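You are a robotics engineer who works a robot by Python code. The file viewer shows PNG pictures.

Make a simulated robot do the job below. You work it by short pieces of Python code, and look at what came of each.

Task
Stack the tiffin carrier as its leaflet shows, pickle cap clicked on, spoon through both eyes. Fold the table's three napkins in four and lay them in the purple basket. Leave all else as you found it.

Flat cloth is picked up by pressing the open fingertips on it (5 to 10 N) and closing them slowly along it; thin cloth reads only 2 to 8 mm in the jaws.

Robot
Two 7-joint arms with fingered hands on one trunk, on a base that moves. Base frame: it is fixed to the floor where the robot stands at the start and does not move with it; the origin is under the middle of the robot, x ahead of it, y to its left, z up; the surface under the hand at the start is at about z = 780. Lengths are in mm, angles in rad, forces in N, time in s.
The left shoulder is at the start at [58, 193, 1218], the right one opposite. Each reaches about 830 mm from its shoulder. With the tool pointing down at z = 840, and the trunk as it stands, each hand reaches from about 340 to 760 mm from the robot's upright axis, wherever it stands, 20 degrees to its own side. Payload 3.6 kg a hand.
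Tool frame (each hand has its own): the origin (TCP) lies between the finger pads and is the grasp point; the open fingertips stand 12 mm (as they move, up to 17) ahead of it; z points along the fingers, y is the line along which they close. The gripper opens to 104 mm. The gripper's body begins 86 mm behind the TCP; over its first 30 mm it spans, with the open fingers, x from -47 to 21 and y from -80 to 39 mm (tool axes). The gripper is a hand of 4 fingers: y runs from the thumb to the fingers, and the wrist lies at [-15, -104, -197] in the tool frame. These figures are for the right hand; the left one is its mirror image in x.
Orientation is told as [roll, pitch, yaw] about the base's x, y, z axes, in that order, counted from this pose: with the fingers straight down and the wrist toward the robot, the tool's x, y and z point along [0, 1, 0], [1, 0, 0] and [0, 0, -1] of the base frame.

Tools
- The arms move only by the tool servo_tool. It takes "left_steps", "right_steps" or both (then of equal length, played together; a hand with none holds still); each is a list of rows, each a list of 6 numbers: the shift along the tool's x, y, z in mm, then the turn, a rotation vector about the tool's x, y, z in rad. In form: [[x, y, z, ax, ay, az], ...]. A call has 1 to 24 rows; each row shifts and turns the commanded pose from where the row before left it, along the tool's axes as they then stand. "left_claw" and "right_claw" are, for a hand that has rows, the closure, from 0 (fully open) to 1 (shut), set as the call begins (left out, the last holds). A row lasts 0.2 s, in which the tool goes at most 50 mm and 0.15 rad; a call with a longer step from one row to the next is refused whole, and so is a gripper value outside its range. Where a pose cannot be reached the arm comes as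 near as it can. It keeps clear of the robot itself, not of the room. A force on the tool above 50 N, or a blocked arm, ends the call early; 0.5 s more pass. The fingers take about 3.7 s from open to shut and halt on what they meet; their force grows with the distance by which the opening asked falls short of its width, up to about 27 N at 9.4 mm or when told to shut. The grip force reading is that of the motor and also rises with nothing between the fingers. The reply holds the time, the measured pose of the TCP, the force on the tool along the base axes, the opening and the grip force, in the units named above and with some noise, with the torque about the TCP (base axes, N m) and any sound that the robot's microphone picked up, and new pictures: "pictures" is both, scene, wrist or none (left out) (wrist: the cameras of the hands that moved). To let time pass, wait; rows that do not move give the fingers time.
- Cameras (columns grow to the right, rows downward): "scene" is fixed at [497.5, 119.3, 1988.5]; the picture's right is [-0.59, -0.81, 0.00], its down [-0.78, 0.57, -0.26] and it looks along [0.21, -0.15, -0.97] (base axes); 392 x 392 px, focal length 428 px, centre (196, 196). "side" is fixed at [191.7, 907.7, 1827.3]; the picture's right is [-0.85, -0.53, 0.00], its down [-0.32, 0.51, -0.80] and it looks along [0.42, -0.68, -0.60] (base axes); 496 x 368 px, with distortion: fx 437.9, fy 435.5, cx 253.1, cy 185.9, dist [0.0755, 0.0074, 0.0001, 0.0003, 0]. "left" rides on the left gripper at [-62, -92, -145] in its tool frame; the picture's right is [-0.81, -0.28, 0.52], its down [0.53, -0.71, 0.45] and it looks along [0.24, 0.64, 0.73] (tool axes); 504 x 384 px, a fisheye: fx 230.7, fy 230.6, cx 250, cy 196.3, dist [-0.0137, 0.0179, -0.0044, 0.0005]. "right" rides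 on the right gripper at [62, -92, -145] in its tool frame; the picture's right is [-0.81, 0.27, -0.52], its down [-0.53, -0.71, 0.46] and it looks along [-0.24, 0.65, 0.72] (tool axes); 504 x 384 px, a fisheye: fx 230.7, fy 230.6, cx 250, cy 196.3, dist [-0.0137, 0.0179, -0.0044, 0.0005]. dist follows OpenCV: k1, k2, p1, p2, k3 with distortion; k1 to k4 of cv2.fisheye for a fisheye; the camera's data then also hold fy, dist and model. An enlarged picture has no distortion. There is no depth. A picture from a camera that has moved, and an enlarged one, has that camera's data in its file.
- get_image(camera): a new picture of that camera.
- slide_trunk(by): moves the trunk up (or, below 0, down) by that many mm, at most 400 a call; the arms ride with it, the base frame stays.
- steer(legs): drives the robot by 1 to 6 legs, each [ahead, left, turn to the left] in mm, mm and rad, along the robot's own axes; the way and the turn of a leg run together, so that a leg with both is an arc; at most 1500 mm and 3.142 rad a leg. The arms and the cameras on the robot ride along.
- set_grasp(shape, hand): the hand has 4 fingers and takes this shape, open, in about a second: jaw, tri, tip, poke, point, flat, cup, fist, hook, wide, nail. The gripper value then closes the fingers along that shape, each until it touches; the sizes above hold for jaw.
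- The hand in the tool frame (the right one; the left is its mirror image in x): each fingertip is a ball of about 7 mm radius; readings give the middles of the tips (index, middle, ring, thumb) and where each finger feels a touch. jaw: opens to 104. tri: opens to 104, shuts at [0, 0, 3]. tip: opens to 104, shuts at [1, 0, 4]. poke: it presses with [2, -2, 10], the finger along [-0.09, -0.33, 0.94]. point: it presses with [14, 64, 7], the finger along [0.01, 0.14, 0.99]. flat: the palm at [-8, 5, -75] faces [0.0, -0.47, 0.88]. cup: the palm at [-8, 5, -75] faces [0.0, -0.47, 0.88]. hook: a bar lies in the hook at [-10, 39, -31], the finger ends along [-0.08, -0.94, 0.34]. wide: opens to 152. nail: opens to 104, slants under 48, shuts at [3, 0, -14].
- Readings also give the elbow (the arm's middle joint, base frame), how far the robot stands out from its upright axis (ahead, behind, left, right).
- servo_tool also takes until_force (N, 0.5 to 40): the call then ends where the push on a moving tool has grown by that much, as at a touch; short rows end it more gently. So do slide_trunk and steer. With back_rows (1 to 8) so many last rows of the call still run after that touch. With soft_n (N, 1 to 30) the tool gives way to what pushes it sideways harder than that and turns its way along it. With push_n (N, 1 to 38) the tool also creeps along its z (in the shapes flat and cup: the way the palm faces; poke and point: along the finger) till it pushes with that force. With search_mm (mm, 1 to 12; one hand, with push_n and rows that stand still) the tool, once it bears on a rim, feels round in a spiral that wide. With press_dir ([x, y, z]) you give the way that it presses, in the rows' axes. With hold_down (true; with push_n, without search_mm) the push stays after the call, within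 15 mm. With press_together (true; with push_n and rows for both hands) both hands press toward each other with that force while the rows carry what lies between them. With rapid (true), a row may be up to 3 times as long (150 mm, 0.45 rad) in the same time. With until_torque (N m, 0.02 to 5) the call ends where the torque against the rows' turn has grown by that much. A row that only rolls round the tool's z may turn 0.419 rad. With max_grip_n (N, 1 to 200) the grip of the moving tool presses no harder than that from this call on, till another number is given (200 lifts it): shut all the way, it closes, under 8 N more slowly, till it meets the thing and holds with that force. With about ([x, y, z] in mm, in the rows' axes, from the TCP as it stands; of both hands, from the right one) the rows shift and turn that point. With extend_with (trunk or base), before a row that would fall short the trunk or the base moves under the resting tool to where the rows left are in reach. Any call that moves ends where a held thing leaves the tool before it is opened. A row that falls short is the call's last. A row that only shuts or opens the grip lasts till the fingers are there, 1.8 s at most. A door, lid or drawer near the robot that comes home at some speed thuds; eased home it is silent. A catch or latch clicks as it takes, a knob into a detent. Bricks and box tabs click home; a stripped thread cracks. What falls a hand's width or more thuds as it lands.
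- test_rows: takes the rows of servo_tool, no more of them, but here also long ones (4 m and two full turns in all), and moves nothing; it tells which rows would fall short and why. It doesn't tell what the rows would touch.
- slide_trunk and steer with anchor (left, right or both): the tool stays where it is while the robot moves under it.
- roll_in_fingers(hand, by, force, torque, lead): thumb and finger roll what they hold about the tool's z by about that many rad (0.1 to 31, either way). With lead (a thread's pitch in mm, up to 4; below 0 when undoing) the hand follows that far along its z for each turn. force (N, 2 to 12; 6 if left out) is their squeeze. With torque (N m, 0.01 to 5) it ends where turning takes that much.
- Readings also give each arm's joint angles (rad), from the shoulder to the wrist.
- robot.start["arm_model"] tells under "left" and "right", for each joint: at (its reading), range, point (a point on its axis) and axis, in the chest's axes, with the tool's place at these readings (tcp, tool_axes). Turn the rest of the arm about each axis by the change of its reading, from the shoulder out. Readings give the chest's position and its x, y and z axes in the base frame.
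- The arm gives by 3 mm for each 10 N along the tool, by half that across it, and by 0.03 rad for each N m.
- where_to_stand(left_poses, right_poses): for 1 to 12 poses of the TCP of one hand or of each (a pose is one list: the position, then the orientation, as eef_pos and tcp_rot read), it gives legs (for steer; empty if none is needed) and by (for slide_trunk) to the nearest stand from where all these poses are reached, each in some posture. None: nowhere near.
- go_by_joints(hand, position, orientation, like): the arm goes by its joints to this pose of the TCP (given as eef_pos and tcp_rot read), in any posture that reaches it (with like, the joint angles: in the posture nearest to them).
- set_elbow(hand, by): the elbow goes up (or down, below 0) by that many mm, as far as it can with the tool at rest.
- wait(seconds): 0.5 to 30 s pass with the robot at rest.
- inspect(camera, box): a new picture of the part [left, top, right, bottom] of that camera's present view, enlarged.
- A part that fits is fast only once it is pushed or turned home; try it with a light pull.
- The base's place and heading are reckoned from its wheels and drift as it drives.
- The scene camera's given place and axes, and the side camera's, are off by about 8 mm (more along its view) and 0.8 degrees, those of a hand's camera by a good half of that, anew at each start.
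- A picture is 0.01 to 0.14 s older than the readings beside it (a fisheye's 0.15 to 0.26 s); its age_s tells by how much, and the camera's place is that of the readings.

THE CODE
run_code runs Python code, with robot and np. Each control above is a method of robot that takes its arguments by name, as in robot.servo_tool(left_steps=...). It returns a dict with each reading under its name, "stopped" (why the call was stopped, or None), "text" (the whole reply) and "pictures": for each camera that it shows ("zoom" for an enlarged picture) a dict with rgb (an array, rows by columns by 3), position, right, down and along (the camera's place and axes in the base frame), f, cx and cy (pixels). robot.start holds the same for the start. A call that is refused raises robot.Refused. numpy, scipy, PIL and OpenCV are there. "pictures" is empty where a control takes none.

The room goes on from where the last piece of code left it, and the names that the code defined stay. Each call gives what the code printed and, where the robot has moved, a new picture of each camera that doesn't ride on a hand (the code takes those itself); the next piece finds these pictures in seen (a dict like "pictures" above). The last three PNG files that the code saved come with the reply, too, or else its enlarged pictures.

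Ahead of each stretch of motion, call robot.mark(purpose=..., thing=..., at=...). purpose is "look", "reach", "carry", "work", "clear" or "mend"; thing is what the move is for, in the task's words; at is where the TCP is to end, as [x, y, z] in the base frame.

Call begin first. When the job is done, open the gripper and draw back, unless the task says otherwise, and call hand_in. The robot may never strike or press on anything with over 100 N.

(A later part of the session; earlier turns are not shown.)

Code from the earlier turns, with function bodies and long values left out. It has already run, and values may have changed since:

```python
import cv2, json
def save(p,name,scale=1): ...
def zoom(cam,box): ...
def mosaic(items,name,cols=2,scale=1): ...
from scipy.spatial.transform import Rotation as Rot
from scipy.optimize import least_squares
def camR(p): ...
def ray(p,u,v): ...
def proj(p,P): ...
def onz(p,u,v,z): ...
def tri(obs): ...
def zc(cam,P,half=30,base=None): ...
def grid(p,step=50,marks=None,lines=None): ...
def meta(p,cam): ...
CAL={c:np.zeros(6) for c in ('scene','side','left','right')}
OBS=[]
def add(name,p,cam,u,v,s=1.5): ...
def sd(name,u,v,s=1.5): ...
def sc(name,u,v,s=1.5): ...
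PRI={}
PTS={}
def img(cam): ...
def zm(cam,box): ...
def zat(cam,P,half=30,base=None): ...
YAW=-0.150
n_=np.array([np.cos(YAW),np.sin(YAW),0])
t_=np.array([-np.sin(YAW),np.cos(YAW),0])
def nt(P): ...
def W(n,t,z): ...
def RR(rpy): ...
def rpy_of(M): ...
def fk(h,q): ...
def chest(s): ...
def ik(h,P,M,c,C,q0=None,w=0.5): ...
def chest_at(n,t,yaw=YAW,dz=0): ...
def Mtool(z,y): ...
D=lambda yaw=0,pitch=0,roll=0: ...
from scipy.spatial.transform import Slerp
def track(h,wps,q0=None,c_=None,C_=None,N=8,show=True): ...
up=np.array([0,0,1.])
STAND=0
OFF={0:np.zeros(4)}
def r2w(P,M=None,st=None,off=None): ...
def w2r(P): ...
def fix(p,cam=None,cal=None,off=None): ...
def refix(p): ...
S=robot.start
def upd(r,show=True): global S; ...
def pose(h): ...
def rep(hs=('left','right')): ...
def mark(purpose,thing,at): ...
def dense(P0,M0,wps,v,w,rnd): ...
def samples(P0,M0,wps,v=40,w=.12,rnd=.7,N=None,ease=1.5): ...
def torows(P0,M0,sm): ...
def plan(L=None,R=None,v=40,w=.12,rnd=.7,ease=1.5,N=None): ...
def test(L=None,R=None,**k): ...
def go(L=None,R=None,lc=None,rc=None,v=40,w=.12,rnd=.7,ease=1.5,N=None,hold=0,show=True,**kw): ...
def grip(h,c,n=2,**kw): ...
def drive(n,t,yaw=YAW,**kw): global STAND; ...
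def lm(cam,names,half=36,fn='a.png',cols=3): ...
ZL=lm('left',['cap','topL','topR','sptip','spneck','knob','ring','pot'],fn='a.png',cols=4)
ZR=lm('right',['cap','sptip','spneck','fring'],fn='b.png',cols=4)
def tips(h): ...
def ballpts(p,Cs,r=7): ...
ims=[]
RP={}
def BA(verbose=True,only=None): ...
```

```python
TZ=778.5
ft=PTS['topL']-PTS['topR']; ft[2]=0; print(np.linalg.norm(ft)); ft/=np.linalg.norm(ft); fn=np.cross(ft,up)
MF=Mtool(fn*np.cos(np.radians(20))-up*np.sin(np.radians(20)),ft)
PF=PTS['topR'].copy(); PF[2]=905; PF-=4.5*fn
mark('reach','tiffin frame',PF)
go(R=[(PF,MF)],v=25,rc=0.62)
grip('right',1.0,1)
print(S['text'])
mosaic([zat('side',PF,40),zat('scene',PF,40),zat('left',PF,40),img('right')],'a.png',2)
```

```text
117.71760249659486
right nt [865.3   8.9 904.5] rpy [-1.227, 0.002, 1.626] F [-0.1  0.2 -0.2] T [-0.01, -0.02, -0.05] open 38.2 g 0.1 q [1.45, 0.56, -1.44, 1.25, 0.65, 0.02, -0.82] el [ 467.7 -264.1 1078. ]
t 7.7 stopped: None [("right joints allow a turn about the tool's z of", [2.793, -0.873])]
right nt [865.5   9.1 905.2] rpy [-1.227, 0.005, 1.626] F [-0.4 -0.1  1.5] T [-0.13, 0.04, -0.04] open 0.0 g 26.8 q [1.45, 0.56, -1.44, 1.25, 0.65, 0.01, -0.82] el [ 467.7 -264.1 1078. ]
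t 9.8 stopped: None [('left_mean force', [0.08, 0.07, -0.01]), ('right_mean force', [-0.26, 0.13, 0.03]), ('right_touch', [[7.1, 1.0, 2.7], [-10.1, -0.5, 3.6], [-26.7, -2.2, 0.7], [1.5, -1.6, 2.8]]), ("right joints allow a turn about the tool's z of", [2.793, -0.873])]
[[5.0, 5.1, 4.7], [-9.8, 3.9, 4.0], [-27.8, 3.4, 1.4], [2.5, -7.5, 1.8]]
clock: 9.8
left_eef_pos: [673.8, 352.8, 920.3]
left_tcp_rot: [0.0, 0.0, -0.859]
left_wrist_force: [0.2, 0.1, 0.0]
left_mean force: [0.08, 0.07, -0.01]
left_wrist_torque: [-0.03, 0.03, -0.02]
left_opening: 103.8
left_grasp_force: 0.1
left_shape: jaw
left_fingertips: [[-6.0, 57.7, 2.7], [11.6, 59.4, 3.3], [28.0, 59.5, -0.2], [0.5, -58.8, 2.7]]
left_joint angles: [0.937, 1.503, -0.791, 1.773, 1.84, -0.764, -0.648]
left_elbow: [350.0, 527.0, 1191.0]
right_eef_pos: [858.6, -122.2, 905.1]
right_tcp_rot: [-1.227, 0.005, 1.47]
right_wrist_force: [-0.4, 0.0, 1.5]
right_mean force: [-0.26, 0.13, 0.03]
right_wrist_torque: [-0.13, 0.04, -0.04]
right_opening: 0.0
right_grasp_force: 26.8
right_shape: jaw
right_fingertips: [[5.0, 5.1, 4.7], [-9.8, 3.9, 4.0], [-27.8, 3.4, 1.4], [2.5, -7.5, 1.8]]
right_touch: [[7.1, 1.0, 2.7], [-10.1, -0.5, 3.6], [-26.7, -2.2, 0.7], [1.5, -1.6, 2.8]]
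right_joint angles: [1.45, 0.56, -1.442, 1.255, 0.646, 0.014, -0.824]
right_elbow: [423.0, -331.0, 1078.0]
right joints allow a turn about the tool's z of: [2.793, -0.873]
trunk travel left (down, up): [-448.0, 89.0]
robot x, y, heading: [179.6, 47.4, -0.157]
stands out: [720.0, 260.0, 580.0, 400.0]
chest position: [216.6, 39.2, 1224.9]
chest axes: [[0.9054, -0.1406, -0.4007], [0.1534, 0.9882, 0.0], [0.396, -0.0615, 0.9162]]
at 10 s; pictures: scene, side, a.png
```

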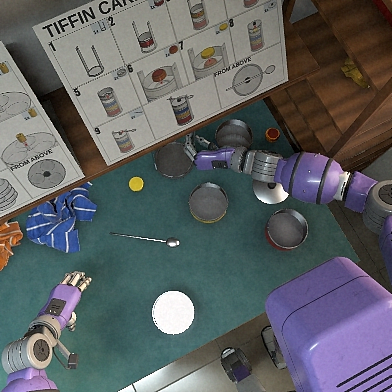

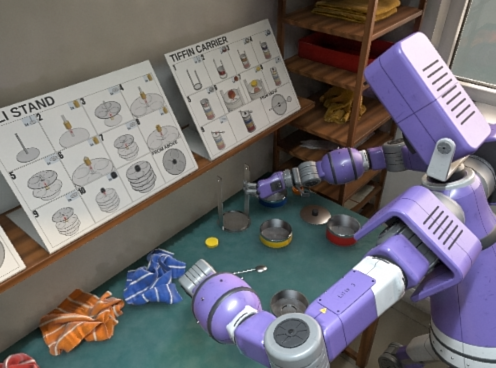

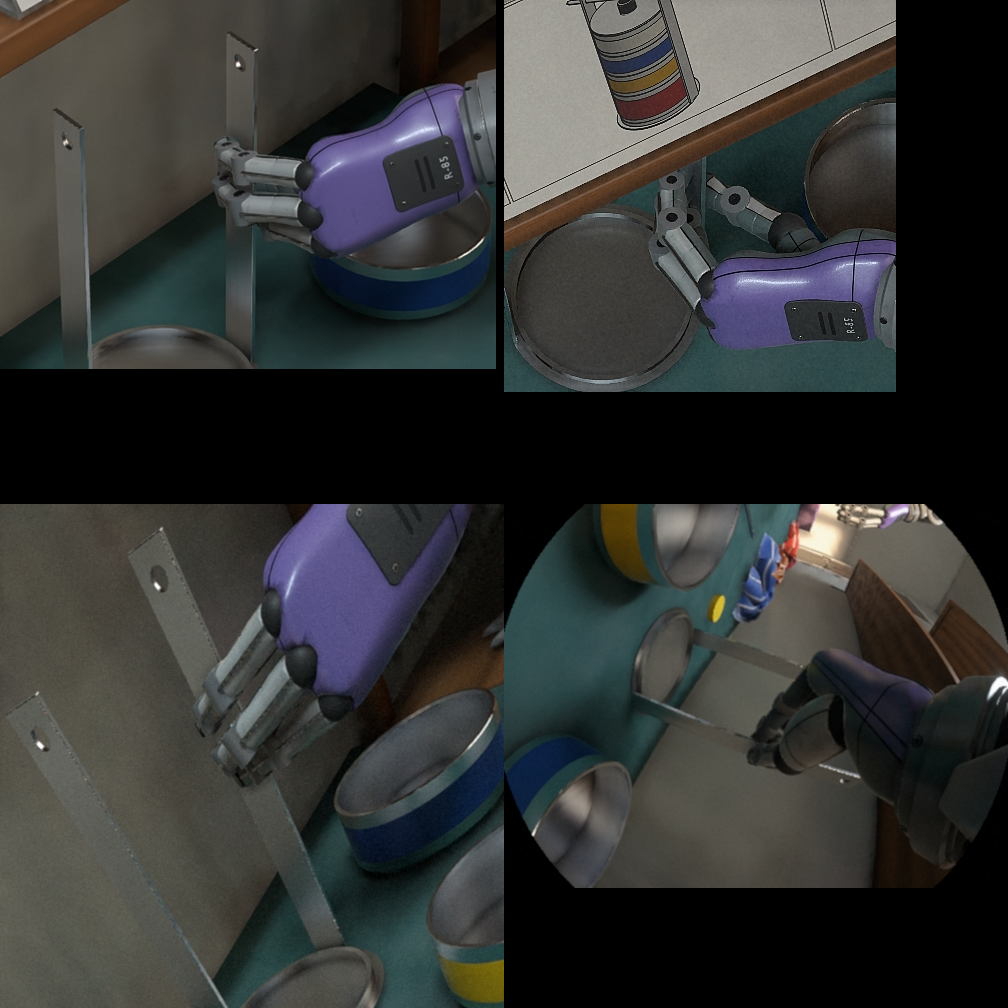

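```python
mark('carry','tiffin frame',W(585,35,905))
go(R=[(PF+65*up-15*fn,MF)],v=25,hold=2)
print(S['right_fingertips'],S.get('right_touch'))
C_=PTS['fring']+65*up-15*fn
ZZ=[zat('side',C_+20*up,40),zat('side',C_+170*up,40),zat('left',C_+20*up,45),zat('left',C_+190*up,40),zat('scene',C_,35),img('right')]
mosaic([grid(z) for z in ZZ],'a.png',3)
```

```text
right nt [851.8   7.8 969.4] rpy [-1.218, -0.002, 1.624] F [-0.3 -0.2 -2.3] T [-0.07, -0.01, -0.01] open 0.0 g 27.0 q [1.52, 0.66, -1.4, 1.48, 0.66, -0.16, -0.78] el [ 462.9 -292.1 1103. ]
t 11.3 stopped: None [('left_mean force', [-0.02, 0.15, -0.12]), ('right_mean force', [-0.44, -0.18, -2.16]), ('right_touch', [[7.0, 0.8, 2.4], [-12.1, -0.9, 1.6], [-28.5, -1.7, -0.9], [2.4, -2.9, 3.3]]), ("right joints allow a turn about the tool's z of", [1.92, -3.84])]
[[7.2, 4.6, 4.4], [-12.0, 3.1, 2.5], [-28.3, 1.8, -1.2], [2.5, -7.5, 1.8]] [[7.0, 0.8, 2.4], [-12.1, -0.9, 1.6], [-28.5, -1.7, -0.9], [2.4, -2.9, 3.3]]
at 11 s; pictures: scene, side, a.png
```

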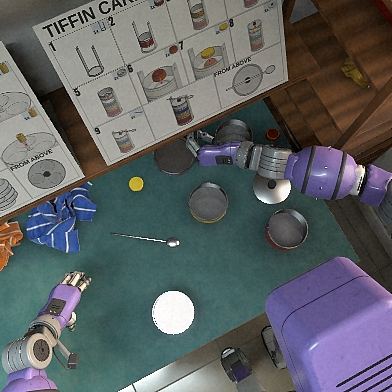

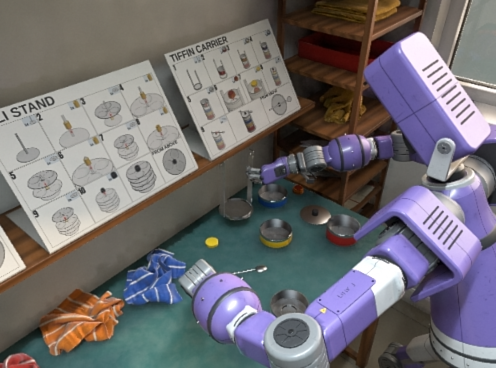

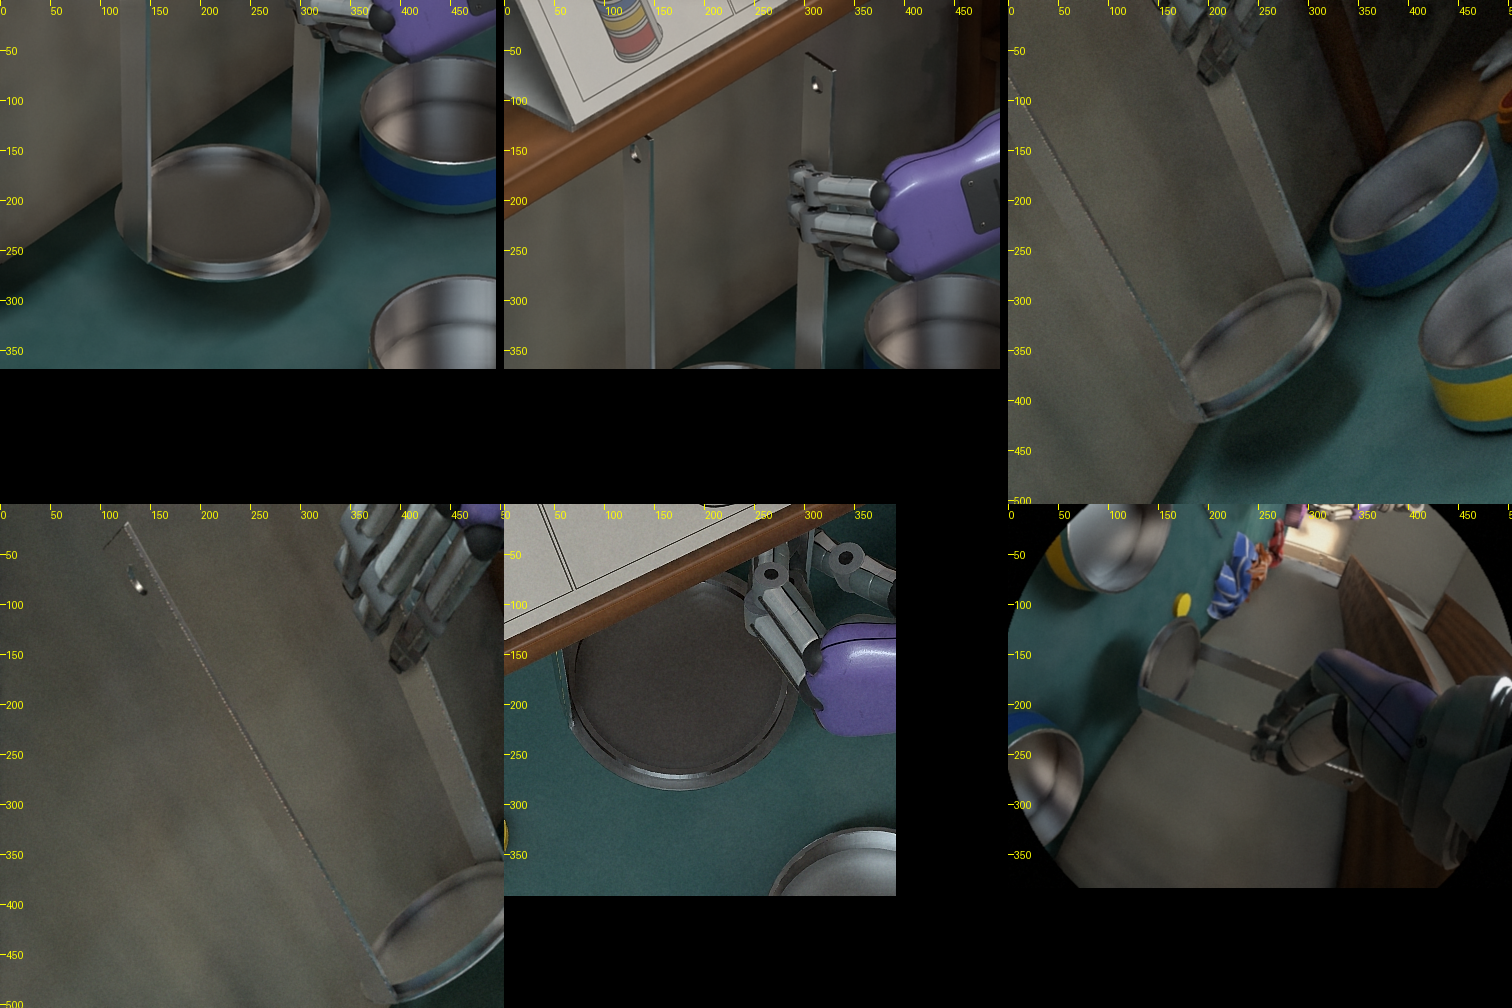

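```python
eL,e=tri([(ZZ[1],132,153),(ZZ[3],136,76)]); print('eyeL',nt(eL),e)
rc_,e=tri([(ZZ[0],223,205),(ZZ[4],177,172),(ZZ[2],250,343)]); print('ring',nt(rc_),e)
def fitframe(obs,x0):
    # obs: (pic,u,v,point in frame coords)
    def res(x):
        Rm=Rot.from_rotvec(x[3:]).as_matrix()
        return np.concatenate([proj(p,x[:3]+Rm@np.array(q))[0]-[u,v] for p,u,v,q in obs])
    s=least_squares(res,x0,x_scale=[1,1,1,.01,.01,.01]); return s.x,s.fun
HW=58.3; EZ=208.5
x,f=fitframe([(ZZ[1],132,153,[0,HW+1,EZ]),(ZZ[3],136,76,[0,HW+1,EZ]),(ZZ[1],313,86,[0,-HW+1,EZ]),(ZZ[0],223,205,[0,0,9]),(ZZ[4],177,172,[0,0,9]),(ZZ[2],250,343,[0,0,9])],np.r_[C_,0,0,YAW])
FR=Rot.from_rotvec(x[3:]).as_matrix(); FP=x[:3]; print(nt(FP),np.degrees(Rot.from_matrix(Rot.from_euler('z',-YAW).as_matrix()@FR).as_euler('xyz')),f)
Ph,Mh=pose('right'); FinH=(Mh.T@(FP-Ph),Mh.T@FR)
def hand_for(inH,P,Rm): M=Rm@inH[1].T; return P-M@inH[0],M
Rz=lambda a: Rot.from_euler('z',a).as_matrix()
Pt,Mt=hand_for(FinH,W(580,95,TZ),Rz(YAW)); print(nt(Pt),rpy_of(Rz(-YAW)@Mt))
test(R=[(Pt+65*up+20*n_,Mt),(Pt+8*up,Mt)])
```

```text
eyeL [ 877.6  120.7 1055.8] [0.1, 0.1]
ring [864.6  68.9 848.9] [3.0, 1.3, 3.8]
[862.6  71.6 843.8] [  2.7   1.9 -11.2] [ 0.3 -1.1  2.5  1.7 -0.1  0.1  3.4  1.5 -0.2  2.  -8.5 -3. ]
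[577.6  36.3 907.1] [-1.2  0.1  1.8]
10 rows every row is in reach
right fingertips at the last pose, as now bent (base frame): [[580.0, -46.0, 907.0], [585.0, -46.0, 926.0], [587.0, -46.0, 942.0], [580.0, -57.0, 913.0]]
at 11 s; pictures: scene, side
```

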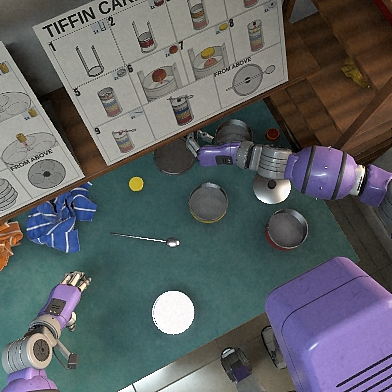

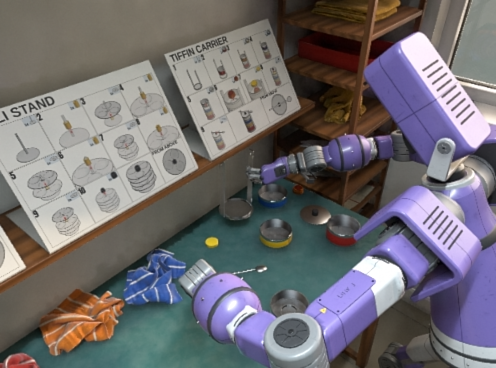

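```python
mark('carry','tiffin frame',Pt)
go(R=[(Pt+65*up,Mt),(Pt+12*up,Mt)],v=30,hold=1)
C_=W(580,95,TZ+12)
ZZ=[zat('side',C_+20*up,40),zat('side',C_+170*up,40),zat('left',C_+20*up,45),zat('left',C_+190*up,45),zat('scene',C_+60*up,40),img('right')]
Ph,Mh=pose('right')
def framelines(P,Rm):
    th=np.linspace(0,2*np.pi,120); ls=[np.stack([55*np.cos(th),55*np.sin(th),9+0*th],1)]
    for s in(1,-1):
        ls.append(np.stack([4*np.cos(th),s*HW+0*th,EZ+4*np.sin(th)],1)[::6])
        for a in(-11,11): ls.append(np.stack([a+0*th,s*HW+0*th,np.linspace(0,222.5,120)],1))
    return [l@Rm.T+P for l in ls]
mosaic([grid(z,lines=framelines(Ph+Mh@FinH[0],Mh@FinH[1])) for z in ZZ],'a.png',3)
```

```text
right nt [577.4  36.7 919.3] rpy [-1.239, 0.052, 1.821] F [-0.2 -0.2 -2. ] T [-0.1, 0.02, -0.01] open 0.0 g 26.7 q [0.7, 0.95, -1.04, 2.32, -0.02, -0.38, -0.65] el [ 296.4 -361.8 1028. ]
t 15.3 stopped: None [('right_touch', [[7.0, 1.1, 3.8], [-10.8, 0.0, 3.3], [-27.3, -2.2, -1.0], [0.4, -3.7, 4.4]]), ("right joints allow a turn about the tool's z of", [1.571, -2.967])]
at 15 s; pictures: scene, side, a.png
```

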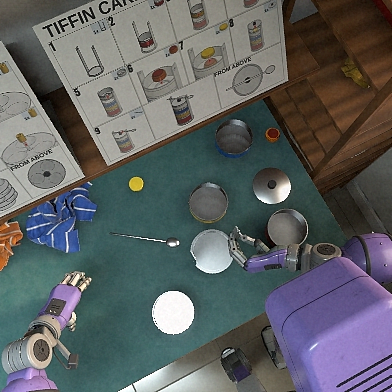

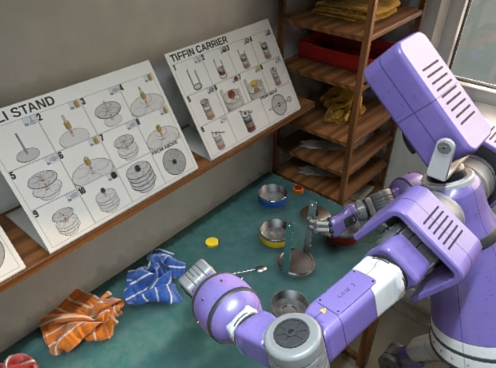

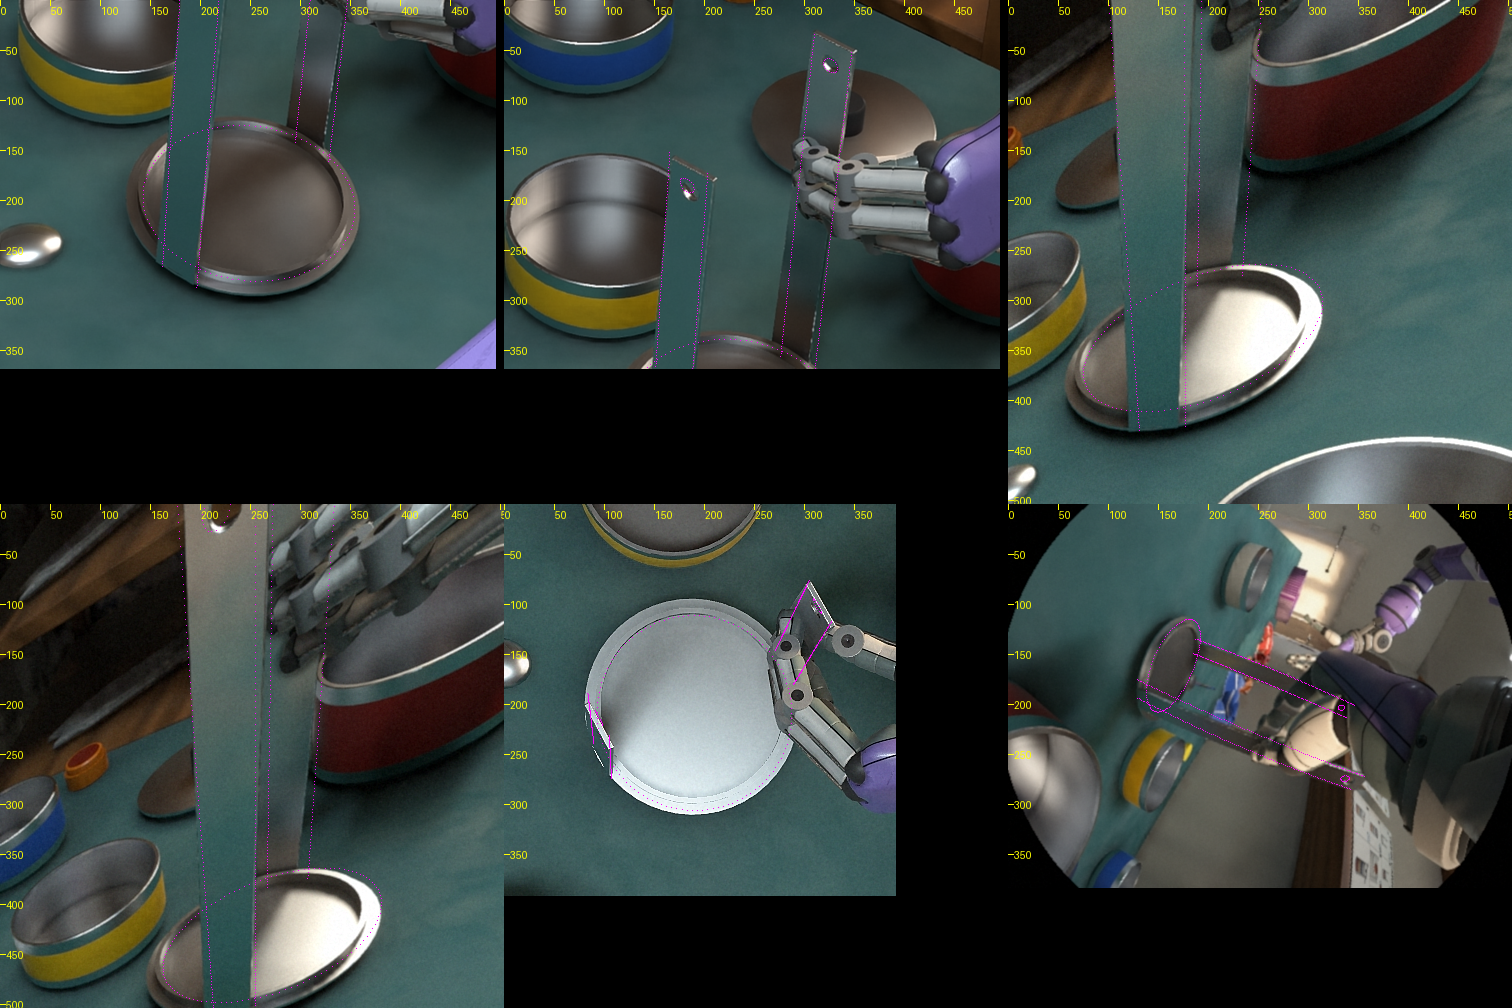

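```python
go(R=[(Pt-3*up,Mt)],v=3,until_force=2.0,ease=.5)
mark('clear','tiffin frame',pose('right')[0])
grip('right',0.6,1)
C_=W(580,95,TZ)
ZZ=[zat('side',C_+20*up,40),zat('side',C_+170*up,40),zat('left',C_+20*up,45),zat('left',C_+215*up,45),zat('scene',C_+60*up,33),zat('right',C_,50)]
mosaic([grid(z,lines=framelines(C_,Rz(YAW))) for z in ZZ],'a.png',3)
```

```text
right nt [578.   36.2 908.3] rpy [-1.239, 0.052, 1.821] F [-0.4 -0.3 -1.9] T [-0.09, 0.0, -0.03] open 0.0 g 26.6 q [0.68, 0.94, -1.03, 2.29, -0.04, -0.36, -0.65] el [ 293.  -359.3 1024. ]
t 17.0 stopped: stopped in row 6 (right hand): the force on the tool changed by as much as was asked; the commanded pose now lies on the row's line, as far along as the tool got [('right_touch', [[7.2, 0.9, 3.3], [-10.7, -0.2, 2.8], [-26.9, -1.9, -1.0], [0.6, -3.4, 4.2]]), ("right joints allow a turn about the tool's z of", [1.571, -2.967]), ('stopped in row 6 (right hand)', "the force on the tool changed by as much as was asked; the commanded pose now lies on the row's line, as far along as the tool got")]
right nt [578.1  36.3 908.3] rpy [-1.241, 0.049, 1.821] F [-0.4 -0.4 -0.2] T [0.03, -0.04, -0.02] open 40.2 g 0.0 q [0.68, 0.94, -1.03, 2.28, -0.04, -0.35, -0.65] el [ 293.  -359.3 1023. ]
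t 18.6 stopped: None [('left_mean force', [-0.05, 0.15, -0.1]), ('right_mean force', [-0.4, -0.3, -0.77]), ("right joints allow a turn about the tool's z of", [1.571, -2.967])]
[[6.1, 27.8, 4.4], [-10.8, 27.9, 4.2], [-28.0, 28.2, 0.0], [0.4, -29.2, 2.8]]
at 19 s; pictures: scene, side, a.png
```

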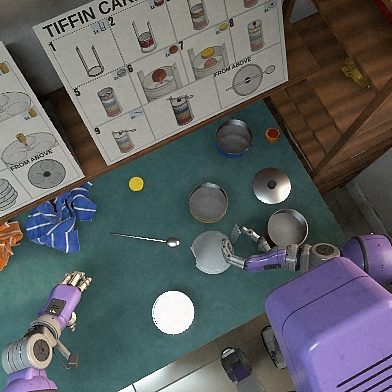

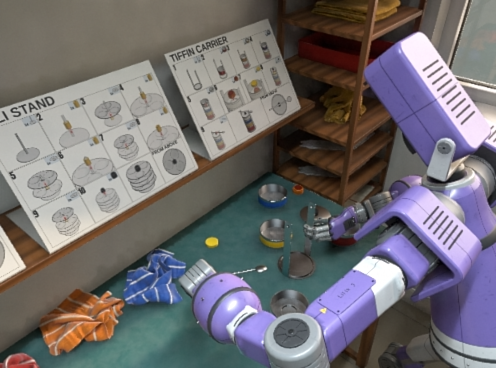

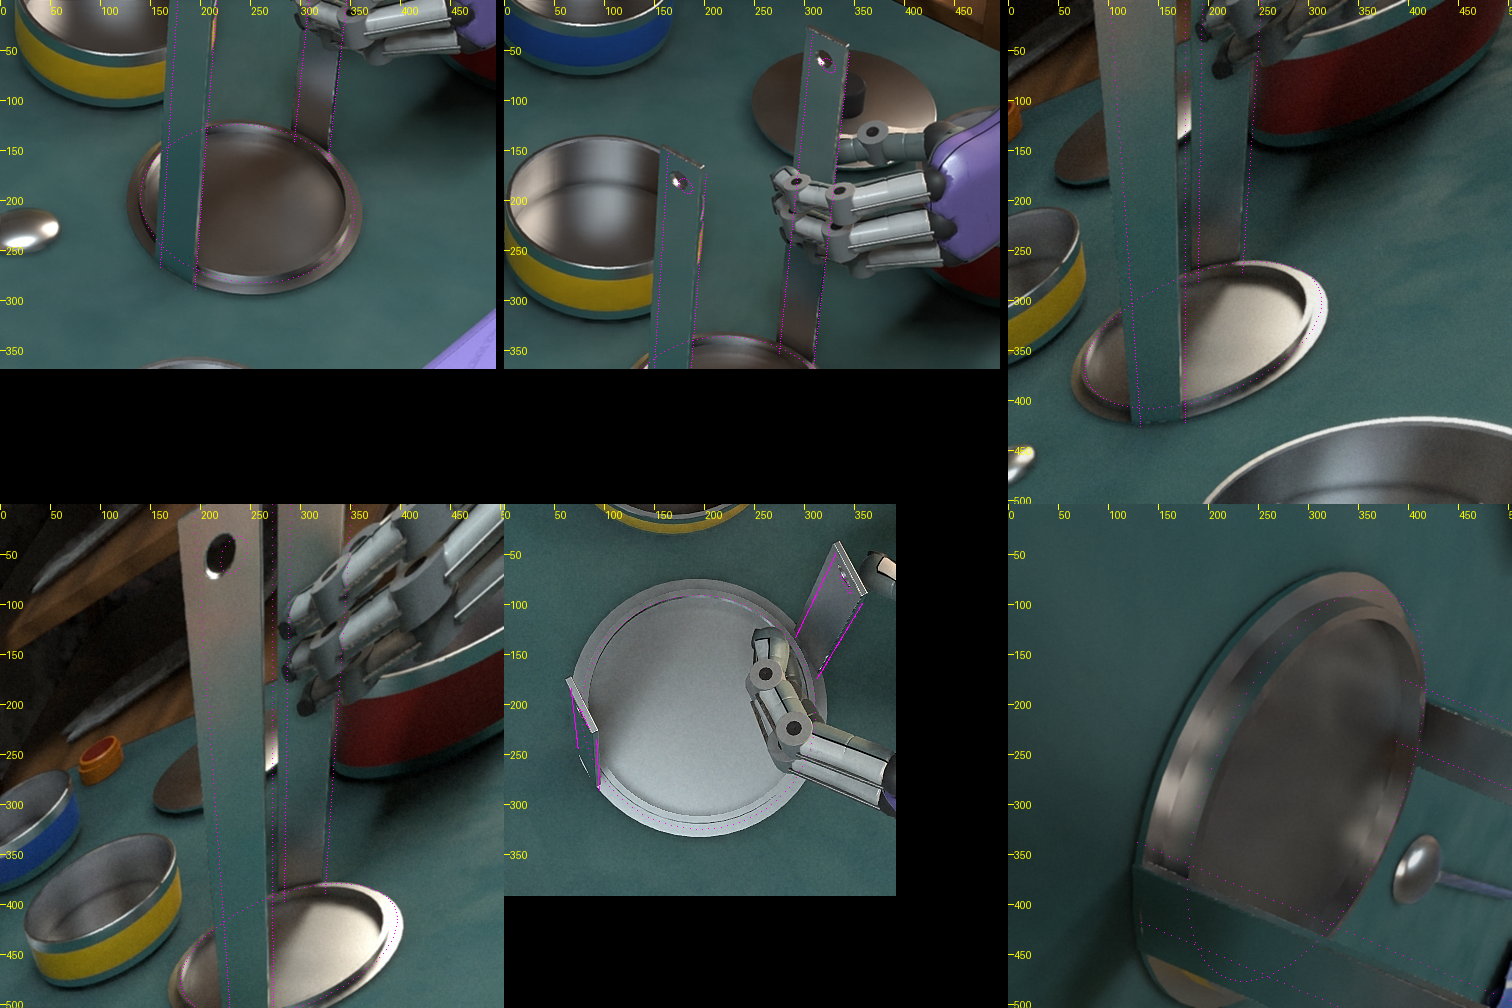

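```python
# frame landmarks
for n,k,u,v in [('eL2',1,175,182),('eR2',1,319,59),('tL2',1,179,157),('tR2',1,325,36)]: add(n,ZZ[k],'side',u,v,1.5)
add('eL2',ZZ[3],'left',221,52,4)
add('tL2',ZZ[4],'scene',78,201,1); add('tR2',ZZ[4],'scene',347,65,1)
add('fr2',ZZ[4],'scene',197.5,202.5,1); add('fr2',ZZ[0],'side',245,201,2); add('fr2',ZZ[2],'left',193,333,6)
for k in ('eL2','eR2','tL2','tR2'): PRI[k]=(np.array([0,0,987. if k[0]=='e' else 1001.]),np.array([1e5,1e5,1.]))
BA(only=['eL2','eR2','tL2','tR2','fr2','cap','yel','red'])
from scipy.spatial import cKDTree
def cmask(p,col):
    a=cv2.GaussianBlur(p['rgb'].astype(np.float32),(0,0),1.0); r,g,b=a[...,0],a[...,1],a[...,2]; s=r+g+b+1e-3
    if col=='red': return ((r-g)/s>0.16)&(r>25)
    if col=='yel': return ((r-b)/s>0.2)&((g-b)/s>0.13)&(r>35)
    if col=='blue': return ((b-g)/s>0.13)&(b>25)
    if col=='orange': return ((r-g)/s>0.1)&((r-b)/s>0.2)&(r>25)
def contour(p,col,minarea=150):
    m=cmask(p,col).astype(np.uint8); cs,_=cv2.findContours(m,cv2.RETR_EXTERNAL,cv2.CHAIN_APPROX_NONE)
    cs=[c[:,0,:] for c in cs if cv2.contourArea(c)>minarea]
    if not cs: return np.zeros((0,2))
    q=np.concatenate(cs).astype(float); H,Wd=m.shape
    return q[(q[:,0]>1)&(q[:,1]>1)&(q[:,0]<Wd-2)&(q[:,1]<H-2)]
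def circ(P,Rm,r,z,n=360):
    th=np.linspace(0,2*np.pi,n,endpoint=False); return np.stack([r*np.cos(th),r*np.sin(th),z+0*th],1)@Rm.T+P
def bandcurves(p,P,Rm,r,z0,z1,full=False):
    cl=Rm.T@(p['position']-P); a=np.arctan2(cl[1],cl[0]); d=np.hypot(cl[0],cl[1]); h=np.arccos(min(1,r/d))
    th=a+np.linspace(-h,h,300); th2=a+np.linspace(h,2*np.pi-h,300) if full else th
    zz=np.linspace(z0,z1,60); f=lambda t,z: np.stack([r*np.cos(t)+0*z,r*np.sin(t)+0*z,z+0*t],1)
    return np.concatenate([f(th,z0+0*th),f(th2,z1+0*th2),f(a-h+0*zz,zz),f(a+h+0*zz,zz)])@Rm.T+P
def tiltR(a,b): return Rot.from_rotvec([a,b,0]).as_matrix()
def fitband(pics,col,P0,dims,free='xy',tilt0=(0,0),full=False,gate=(25,12,5),verbose=True):
    x=np.r_[P0,tilt0,dims].astype(float); idx={'x':[0],'y':[1],'z':[2],'t':[3,4],'r':[5],'b':[6,7],'h':[7]}; ii=sum([idx[k] for k in free],[])
    cs=[contour(p,col) for p in pics]
    def dist(x,p,q):
        cv_=proj(p,bandcurves(p,x[:3],tiltR(x[3],x[4]),*x[5:8],full)); d,j=cKDTree(cv_).query(q)
        j2=np.where((j+1<len(cv_)),j+1,j-1); tn=cv_[j2]-cv_[j]; ln=np.linalg.norm(tn,axis=1); ok=(ln<8)&(ln>1e-6)&(d<40)
        e=q-cv_[j]; dd=np.abs(tn[:,0]*e[:,1]-tn[:,1]*e[:,0])/np.maximum(ln,1e-6)
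        return np.where(ok&(d<ln+dd),dd,d)
    for g in gate:
        sel=[q[dist(x,p,q)<g][::2] if len(q) else q for p,q in zip(pics,cs)]
        sc_=[np.linalg.norm(p['position']-x[:3])/p['f'] for p in pics]
        def res(y):
            xx=x.copy(); xx[ii]=y
            return np.concatenate([dist(xx,p,q)*k for p,q,k in zip(pics,sel,sc_) if len(q)])
        s=least_squares(res,x[ii],x_scale=np.array([1,1,1,.02,.02,1,1,1])[ii],loss='soft_l1',f_scale=.5,diff_step=None,max_nfev=30); x[ii]=s.x
    if verbose: print(col,nt(x[:3]),'tilt(n,t of axis)',np.degrees(nt(tiltR(x[3],x[4])[:,2])[:2]),'dims',x[5:8],[(p['cam'],len(q),round(float(np.median(dist(x,p,q))*k),2) if len(q) else None) for p,q,k in zip(pics,sel,sc_)])
    return x
def showband(pics,x,fn='a.png',H=None,full=False,cols=3):
    Rm=tiltR(x[3],x[4]); mosaic([grid(p,lines=[bandcurves(p,x[:3],Rm,*x[5:8],full)[::4]]+([circ(x[:3],Rm,55,H,120)] if H else [])) for p in pics],fn,cols)
PY=PTS['yel'].copy(); PY[2]=TZ
pics=[zat('side',PY+20*up,32),zat('scene',PY+20*up,32),zat('left',PY+20*up,36),zat('right',PY+20*up,45)]
xy_=fitband(pics,'yel',PY,[55.5,11,35],'xyrb'); showband(pics,xy_,'a.png',43.5,cols=2)
PR=PTS['red'].copy(); PR[2]=TZ
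pics=[zat('side',PR+20*up,32),zat('scene',PR+20*up,32),zat('left',PR+20*up,36),zat('right',PR+20*up,70)]
xr_=fitband(pics,'red',PR,[55.5,11,45],'xyrb'); showband(pics,xr_,'b.png',53.5,cols=2)
```

```text
scene [-0.7  1.6  3.3] [-0.82, -0.44, -0.2]
side [ 2.5 -1.8 -5.7] [0.35, -0.19, -0.32]
left [ -2.5  -1.5 -11.4] [-1.0, -0.06, 0.03]
right [ -5.4  -2.5 -10. ] [0.11, 0.12, 0.2]
stand 1 [-2.3  0.5  0.1] 0.34
eL2 [583.6 154.1 987.4] [('si', 0.2), ('le', 2.5)]
eR2 [584.7  35.1 987. ] [('si', 0.0)]
tL2 [ 583.7  152.  1001.2] [('si', 0.3), ('sc', 0.1)]
tR2 [ 583.4   34.1 1001.4] [('si', 0.6), ('sc', 0.1)]
fr2 [581.8  93.1 784.4] [('sc', 0.2), ('si', 2.0), ('le', 10.9)]
cap [859.9 201.3 786.8] [('si', 0.2), ('sc', 0.3), ('le', 1.1), ('ri', 1.1), ('le', 0.9), ('ri', 1.0), ('le', 1.2), ('ri', 0.8)]
yel [709.5  43.  821.5] [('si', 0.2), ('sc', 0.1), ('ri', 5.7)]
red [ 542.6 -113.5  832. ] [('sc', 0.0)]
yel [711.   43.  778.5] tilt(n,t of axis) [0. 0.] dims [56.1 14.1 36.8] [('side', 196, 0.34), ('scene', 217, 0.53), ('left', 283, 0.49), ('right', 412, 0.32)]
red [ 542.9 -110.5  778.5] tilt(n,t of axis) [0. 0.] dims [53.2 14.1 49.9] [('side', 165, 0.41), ('scene', 140, 0.3), ('left', 175, 0.83), ('right', 107, 0.29)]
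at 19 s; pictures: a.png, b.png
```

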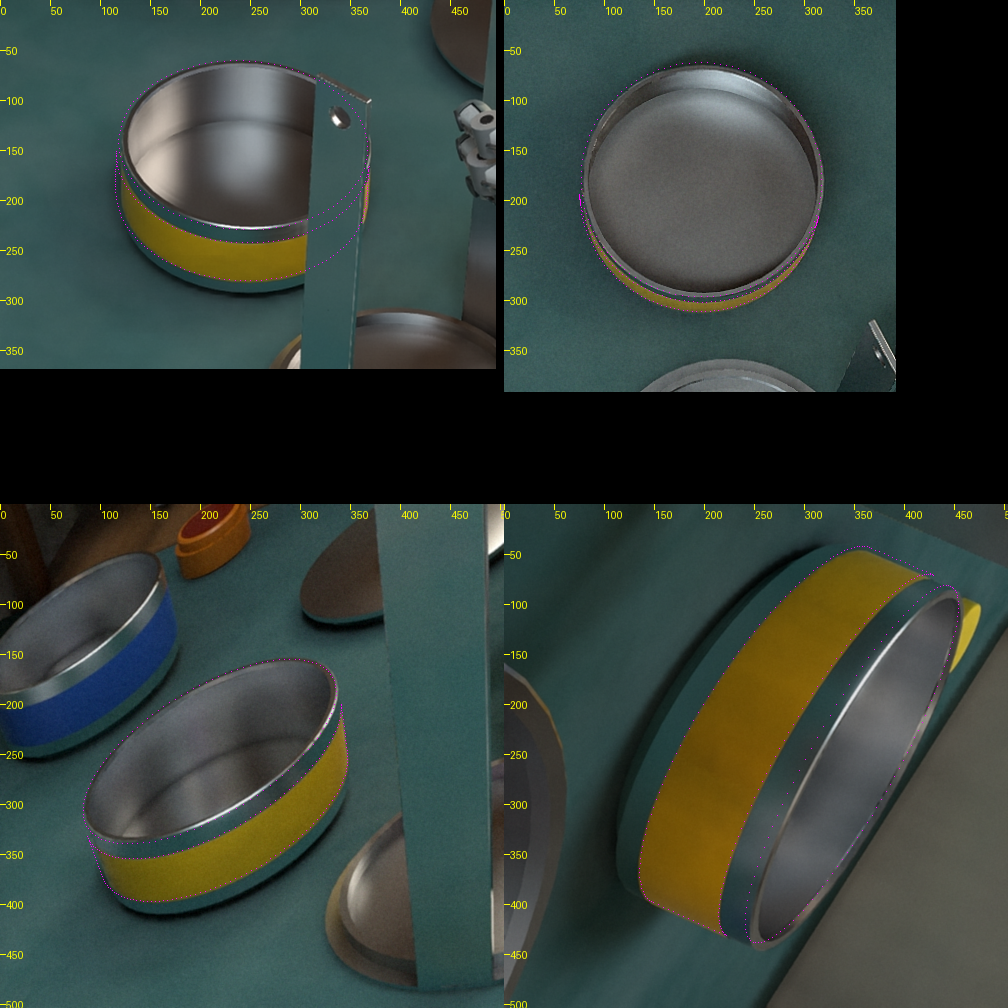

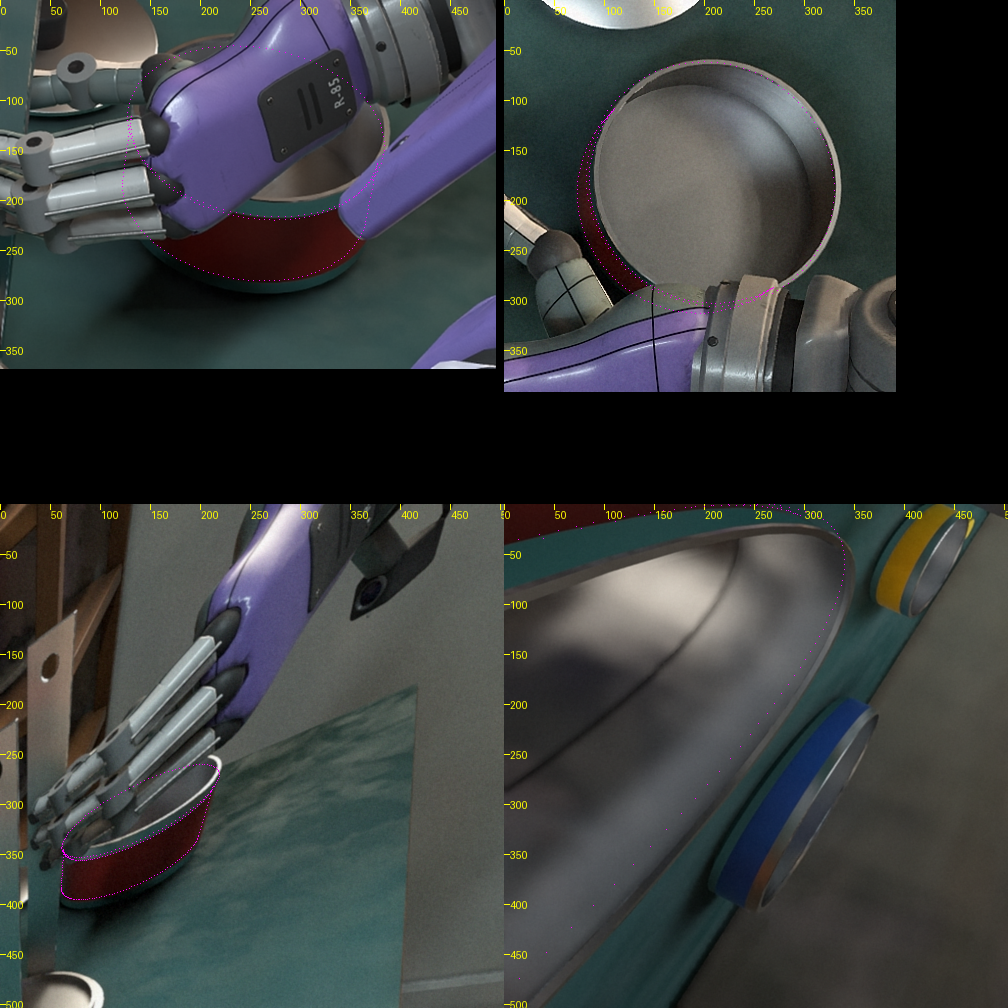

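```python
FC=W(583,93.3,TZ); FY=0.0
Ph,Mh=pose('right')
def slerp(A,B,s): return Slerp([0,1],Rot.from_matrix([A,B]))(s).as_matrix()
PRED=W(542.5,-111.5,TZ)
XO=-5.5
def tierpose(C,z,M,h='right',yo=0): return np.array([C[0],C[1],z])-M[:,0]*(XO if h=='right' else -XO)-M[:,1]*yo
wp=[(W(545,30,925),Mh),(W(535,-40,930),slerp(Mh,D(),.25)),(tierpose(PRED,890,D()),D())]
test(R=wp)
mark('reach','red tin',wp[-1][0])
go(R=wp,rc=0.3)
upd(robot.set_grasp(shape='wide',hand='right')); print(S['right_fingertips'])
pics=[zat('side',PR+20*up,32),zat('scene',PR+20*up,32),zat('left',PR+20*up,36),zat('right',PR+20*up,70)]
xr_=fitband(pics,'red',PR,[55.2,14,50],'xyb'); showband(pics,xr_,'b.png',58,cols=2)
```

```text
21 rows right hand would fall short: row 6, 7, 8, 9, 11, 13, 15 (row 6: joint 4 at its end (1 is at the shoulder); short by 15.0 mm and 0.122 rad; another posture of the arm reaches the last pose; with extend_with the robot looks for a place from which the rows are in reach)
right fingertips at the last pose, as now bent (base frame): [[550.0, -184.0, 886.0], [547.0, -201.0, 886.0], [545.0, -217.0, 890.0], [493.0, -181.0, 887.0]]
right nt [538.9 -20.3 927.4] rpy [-1.066, -0.129, 1.524] F [-0.4 -0.4 -0.2] T [0.02, -0.04, -0.01] open 72.0 g 0.1 q [0.23, 1.0, -0.66, 2.51, -0.2, -0.51, -0.32] el [ 215.3 -374.  1031. ]
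t 20.1 stopped: None [('right hand out of reach, approached as far as the arm can', 'row 6 (row 6: joint 4 at its end (1 is at the shoulder); short by 15.0 mm and 0.122 rad)'), ("right joints allow a turn about the tool's z of", [0.873, 0.0])]
left nt [609.1 449.8 920.3] rpy [0.0, 0.0, -0.703] F [-0.   0.1 -0.2] T [-0.03, 0.0, 0.0] open 103.8 g 0.0 q [0.94, 1.5, -0.79, 1.77, 1.84, -0.76, -0.65] el [ 267.3  573.4 1191. ]
right nt [538.9 -20.  927.4] rpy [-1.068, -0.129, 1.526] F [-0.4 -0.4 -0.2] T [0.03, -0.05, 0.0] open 150.0 g 0.0 q [0.24, 1.0, -0.66, 2.51, -0.2, -0.51, -0.32] el [ 215.2 -373.  1031. ]
t 21.0 stopped: None []
[[6.2, 81.3, -12.7], [-11.0, 80.5, -11.7], [-26.7, 78.2, -12.0], [-0.7, -82.7, -14.2]]
red [ 544.1 -114.1  778.5] tilt(n,t of axis) [0. 0.] dims [55.2 12.5 50.2] [('side', 225, 0.43), ('scene', 173, 1.73), ('left', 164, 1.91), ('right', 373, 0.7)]
at 21 s; pictures: scene, side, b.png
```

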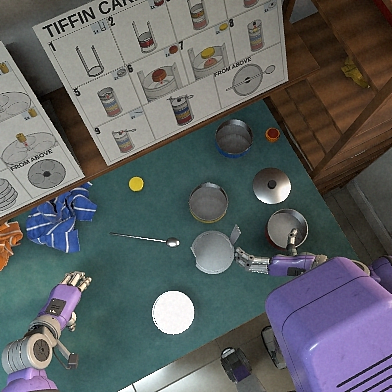

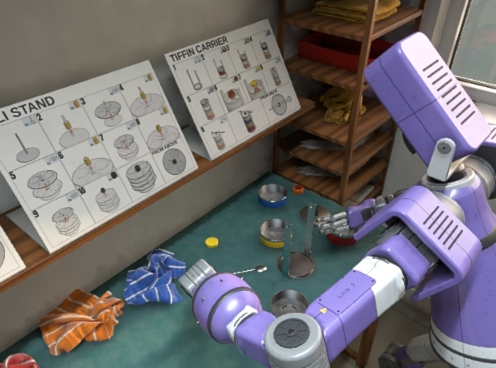

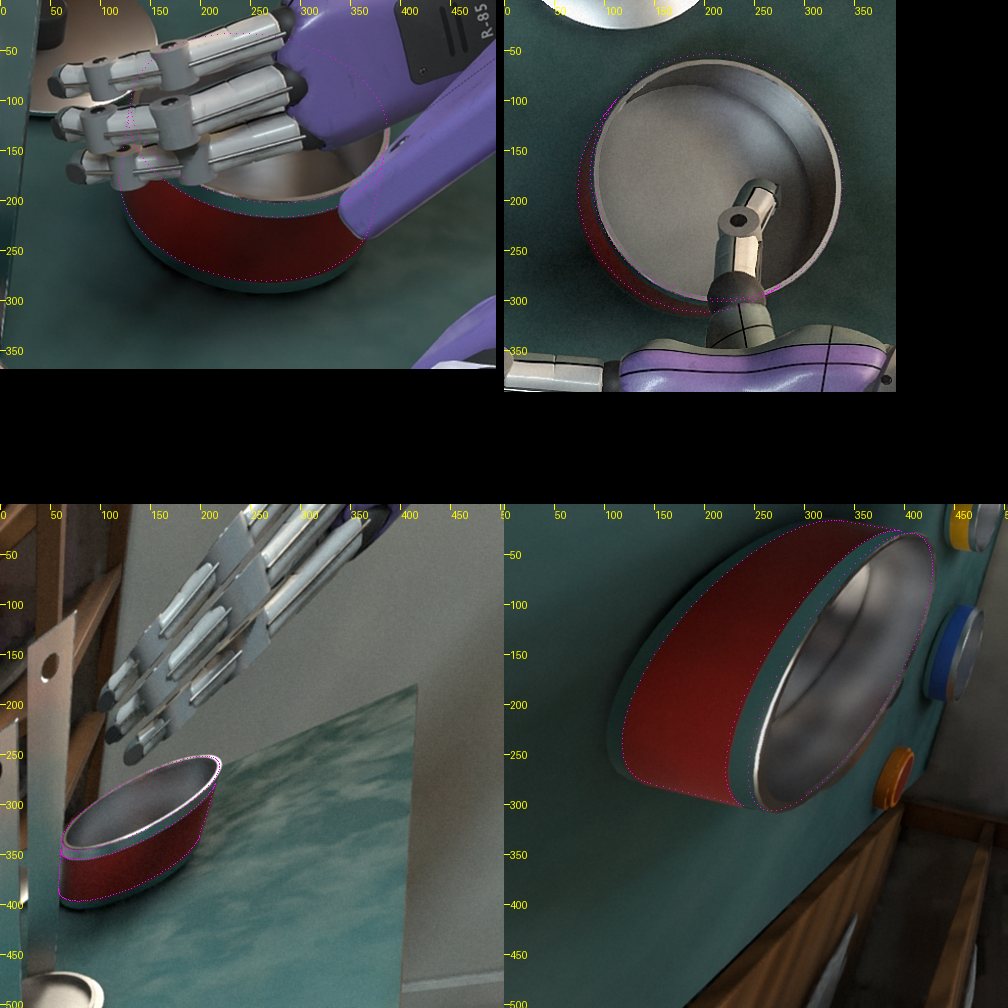

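```python
def handcloud(h,tipsT=None):
    tp=np.array(S[h+'_fingertips'] if tipsT is None else tipsT,float); sx=1 if h=='right' else -1
    pts=[]
    for i,t in enumerate(tp):
        if i<3: kn=np.array([t[0],32,-78.]); mid=np.array([t[0],max(t[1],20)+12,-35.])
        else: kn=np.array([0,-55,-95.]); mid=np.array([0,min(t[1],-30)-4,-45.])
        for s in np.linspace(0,1,4): pts.append(list(t+(mid-t)*s)+[9]); pts.append(list(mid+(kn-mid)*s)+[10])
    for s in np.linspace(0,1,5):
        c_=np.array([-12,10,-85.])*(1-s)+np.array([-15,-60,-140.])*s
        for dx in(-14,14): pts.append([sx*(c_[0]+dx*(1-s*.6)),c_[1],c_[2],22+6*s])
    pts+= [[sx*-15,-82,-168,40],[sx*-15,-104,-197,55],[sx*64,-97,-152,22],[sx*35,-100,-175,14]]
    return np.array(pts)
OBST={}
def sdf(o,Q):
    if o[0]=='cyl':
        _,c_,r,z0,z1=o; a=np.linalg.norm(Q[:,:2]-c_[:2],axis=1)-r; b=np.maximum(z0-Q[:,2],Q[:,2]-z1)
        return np.hypot(np.maximum(a,0),np.maximum(b,0))+np.minimum(np.maximum(a,b),0)
    _,lo,hi=o; q=np.stack([Q@n_,Q@t_,Q[:,2]],1); d=np.maximum(np.array(lo)-q,q-np.array(hi))
    return np.linalg.norm(np.maximum(d,0),axis=1)+np.minimum(d.max(1),0)
OBST.update(shelf=('box',[795,-265,1138],[1000,2000,1500]),wall=('box',[992,-2000,0],[1100,3000,2500]),rack=('box',[625,-900,0],[1000,-272,2000]),table=('box',[378,-261,700],[992,1400,TZ]),
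  upL=('box',[572,150,TZ],[595,154,1002]),upR=('box',[572,32.5,TZ],[595,36.5,1002]),red=('cyl',W(543,-112,0),55,TZ,TZ+58),yel=('cyl',W(711,43,0),55,TZ,TZ+45),blue=('cyl',W(849,-114,0),55,TZ,TZ+45),white=('cyl',W(486,261,0),55,TZ,TZ+45),lid=('cyl',W(677,-148,0),55,TZ,TZ+26),pot=('cyl',W(813,-229,0),21,TZ,TZ+20))
def clear(h,wps,tipsT=None,extra=None,skip=(),arm=True,start=None,**k):
    hc=handcloud(h,tipsT)
    if extra is not None: hc=np.concatenate([hc,extra])
    P0,M0=start or pose(h); sm=samples(P0,M0,wps,**k); best={}
    c_,C_=chest(S); c_,C_=r2w(c_,C_); q=np.array(S[h+'_joint angles']); qs=[]; errs=[]
    for i,(P,M) in enumerate(sm):
        Q=hc[:,:3]@M.T+P; rad=hc[:,3]
        if arm:
            q,e,er,pts=ik(h,P,M,c_,C_,q); qs.append(q); errs.append(e)
            fa=np.array([pts[5]+(pts[3]-pts[5])*s for s in np.linspace(.2,1,5)]); Q=np.concatenate([Q,fa]); rad=np.r_[rad,[65,65,55,50,58]]
        for nme,o in OBST.items():
            if nme in skip: continue
            dd=sdf(o,Q)-rad; d=dd.min()
            if nme not in best or d<best[nme][0]: best[nme]=(round(float(d)),i,int(dd.argmin()))
    print(h,len(sm),'rows; clearances',{a:b for a,b in sorted(best.items(),key=lambda x:x[1]) if b[0]<45}, 'max q4',round(max(x[3] for x in qs),2) if arm else '', 'ikerr',round(max(errs),1) if arm else '')
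_go=go
def go(L=None,R=None,check=True,**k):
    if check:
        kk={a:k[a] for a in('v','w','rnd','ease','N') if a in k}; rows=plan(L,R,**kk)
        if len(next(iter(rows.values())))>24: rows=plan(L,R,**{**kk,'N':24})
        tx=robot.test_rows(**{h+'_steps':r for h,r in rows.items()})['text']
        if 'every row is in reach' not in tx: raise RuntimeError(tx)
    return _go(L,R,**k)
Ph,Mh=pose('right')
for wp in ([(W(548,-90,905),Mh),(W(600,-125,905),slerp(Mh,D(),.4)),(tierpose(PRED,890,D()),D())],
           [(W(555,-90,915),Mh),(W(590,-130,905),slerp(Mh,D(),.5)),(tierpose(PRED,875,D()),D())]):
    clear('right',wp); test(R=wp)
```

```text
right 18 rows; clearances {'upR': (17, 0, 16)} max q4 2.49 ikerr 0.2
18 rows every row is in reach
right fingertips at the last pose, as now bent (base frame): [[603.0, -192.0, 902.0], [599.0, -208.0, 901.0], [595.0, -224.0, 901.0], [440.0, -172.0, 903.0]]
right 18 rows; clearances {'upR': (16, 0, 16), 'red': (44, 13, 24)} max q4 2.49 ikerr 0.7
18 rows every row is in reach
right fingertips at the last pose, as now bent (base frame): [[603.0, -192.0, 887.0], [599.0, -208.0, 886.0], [595.0, -224.0, 886.0], [440.0, -173.0, 889.0]]
at 21 s; pictures: scene, side
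```

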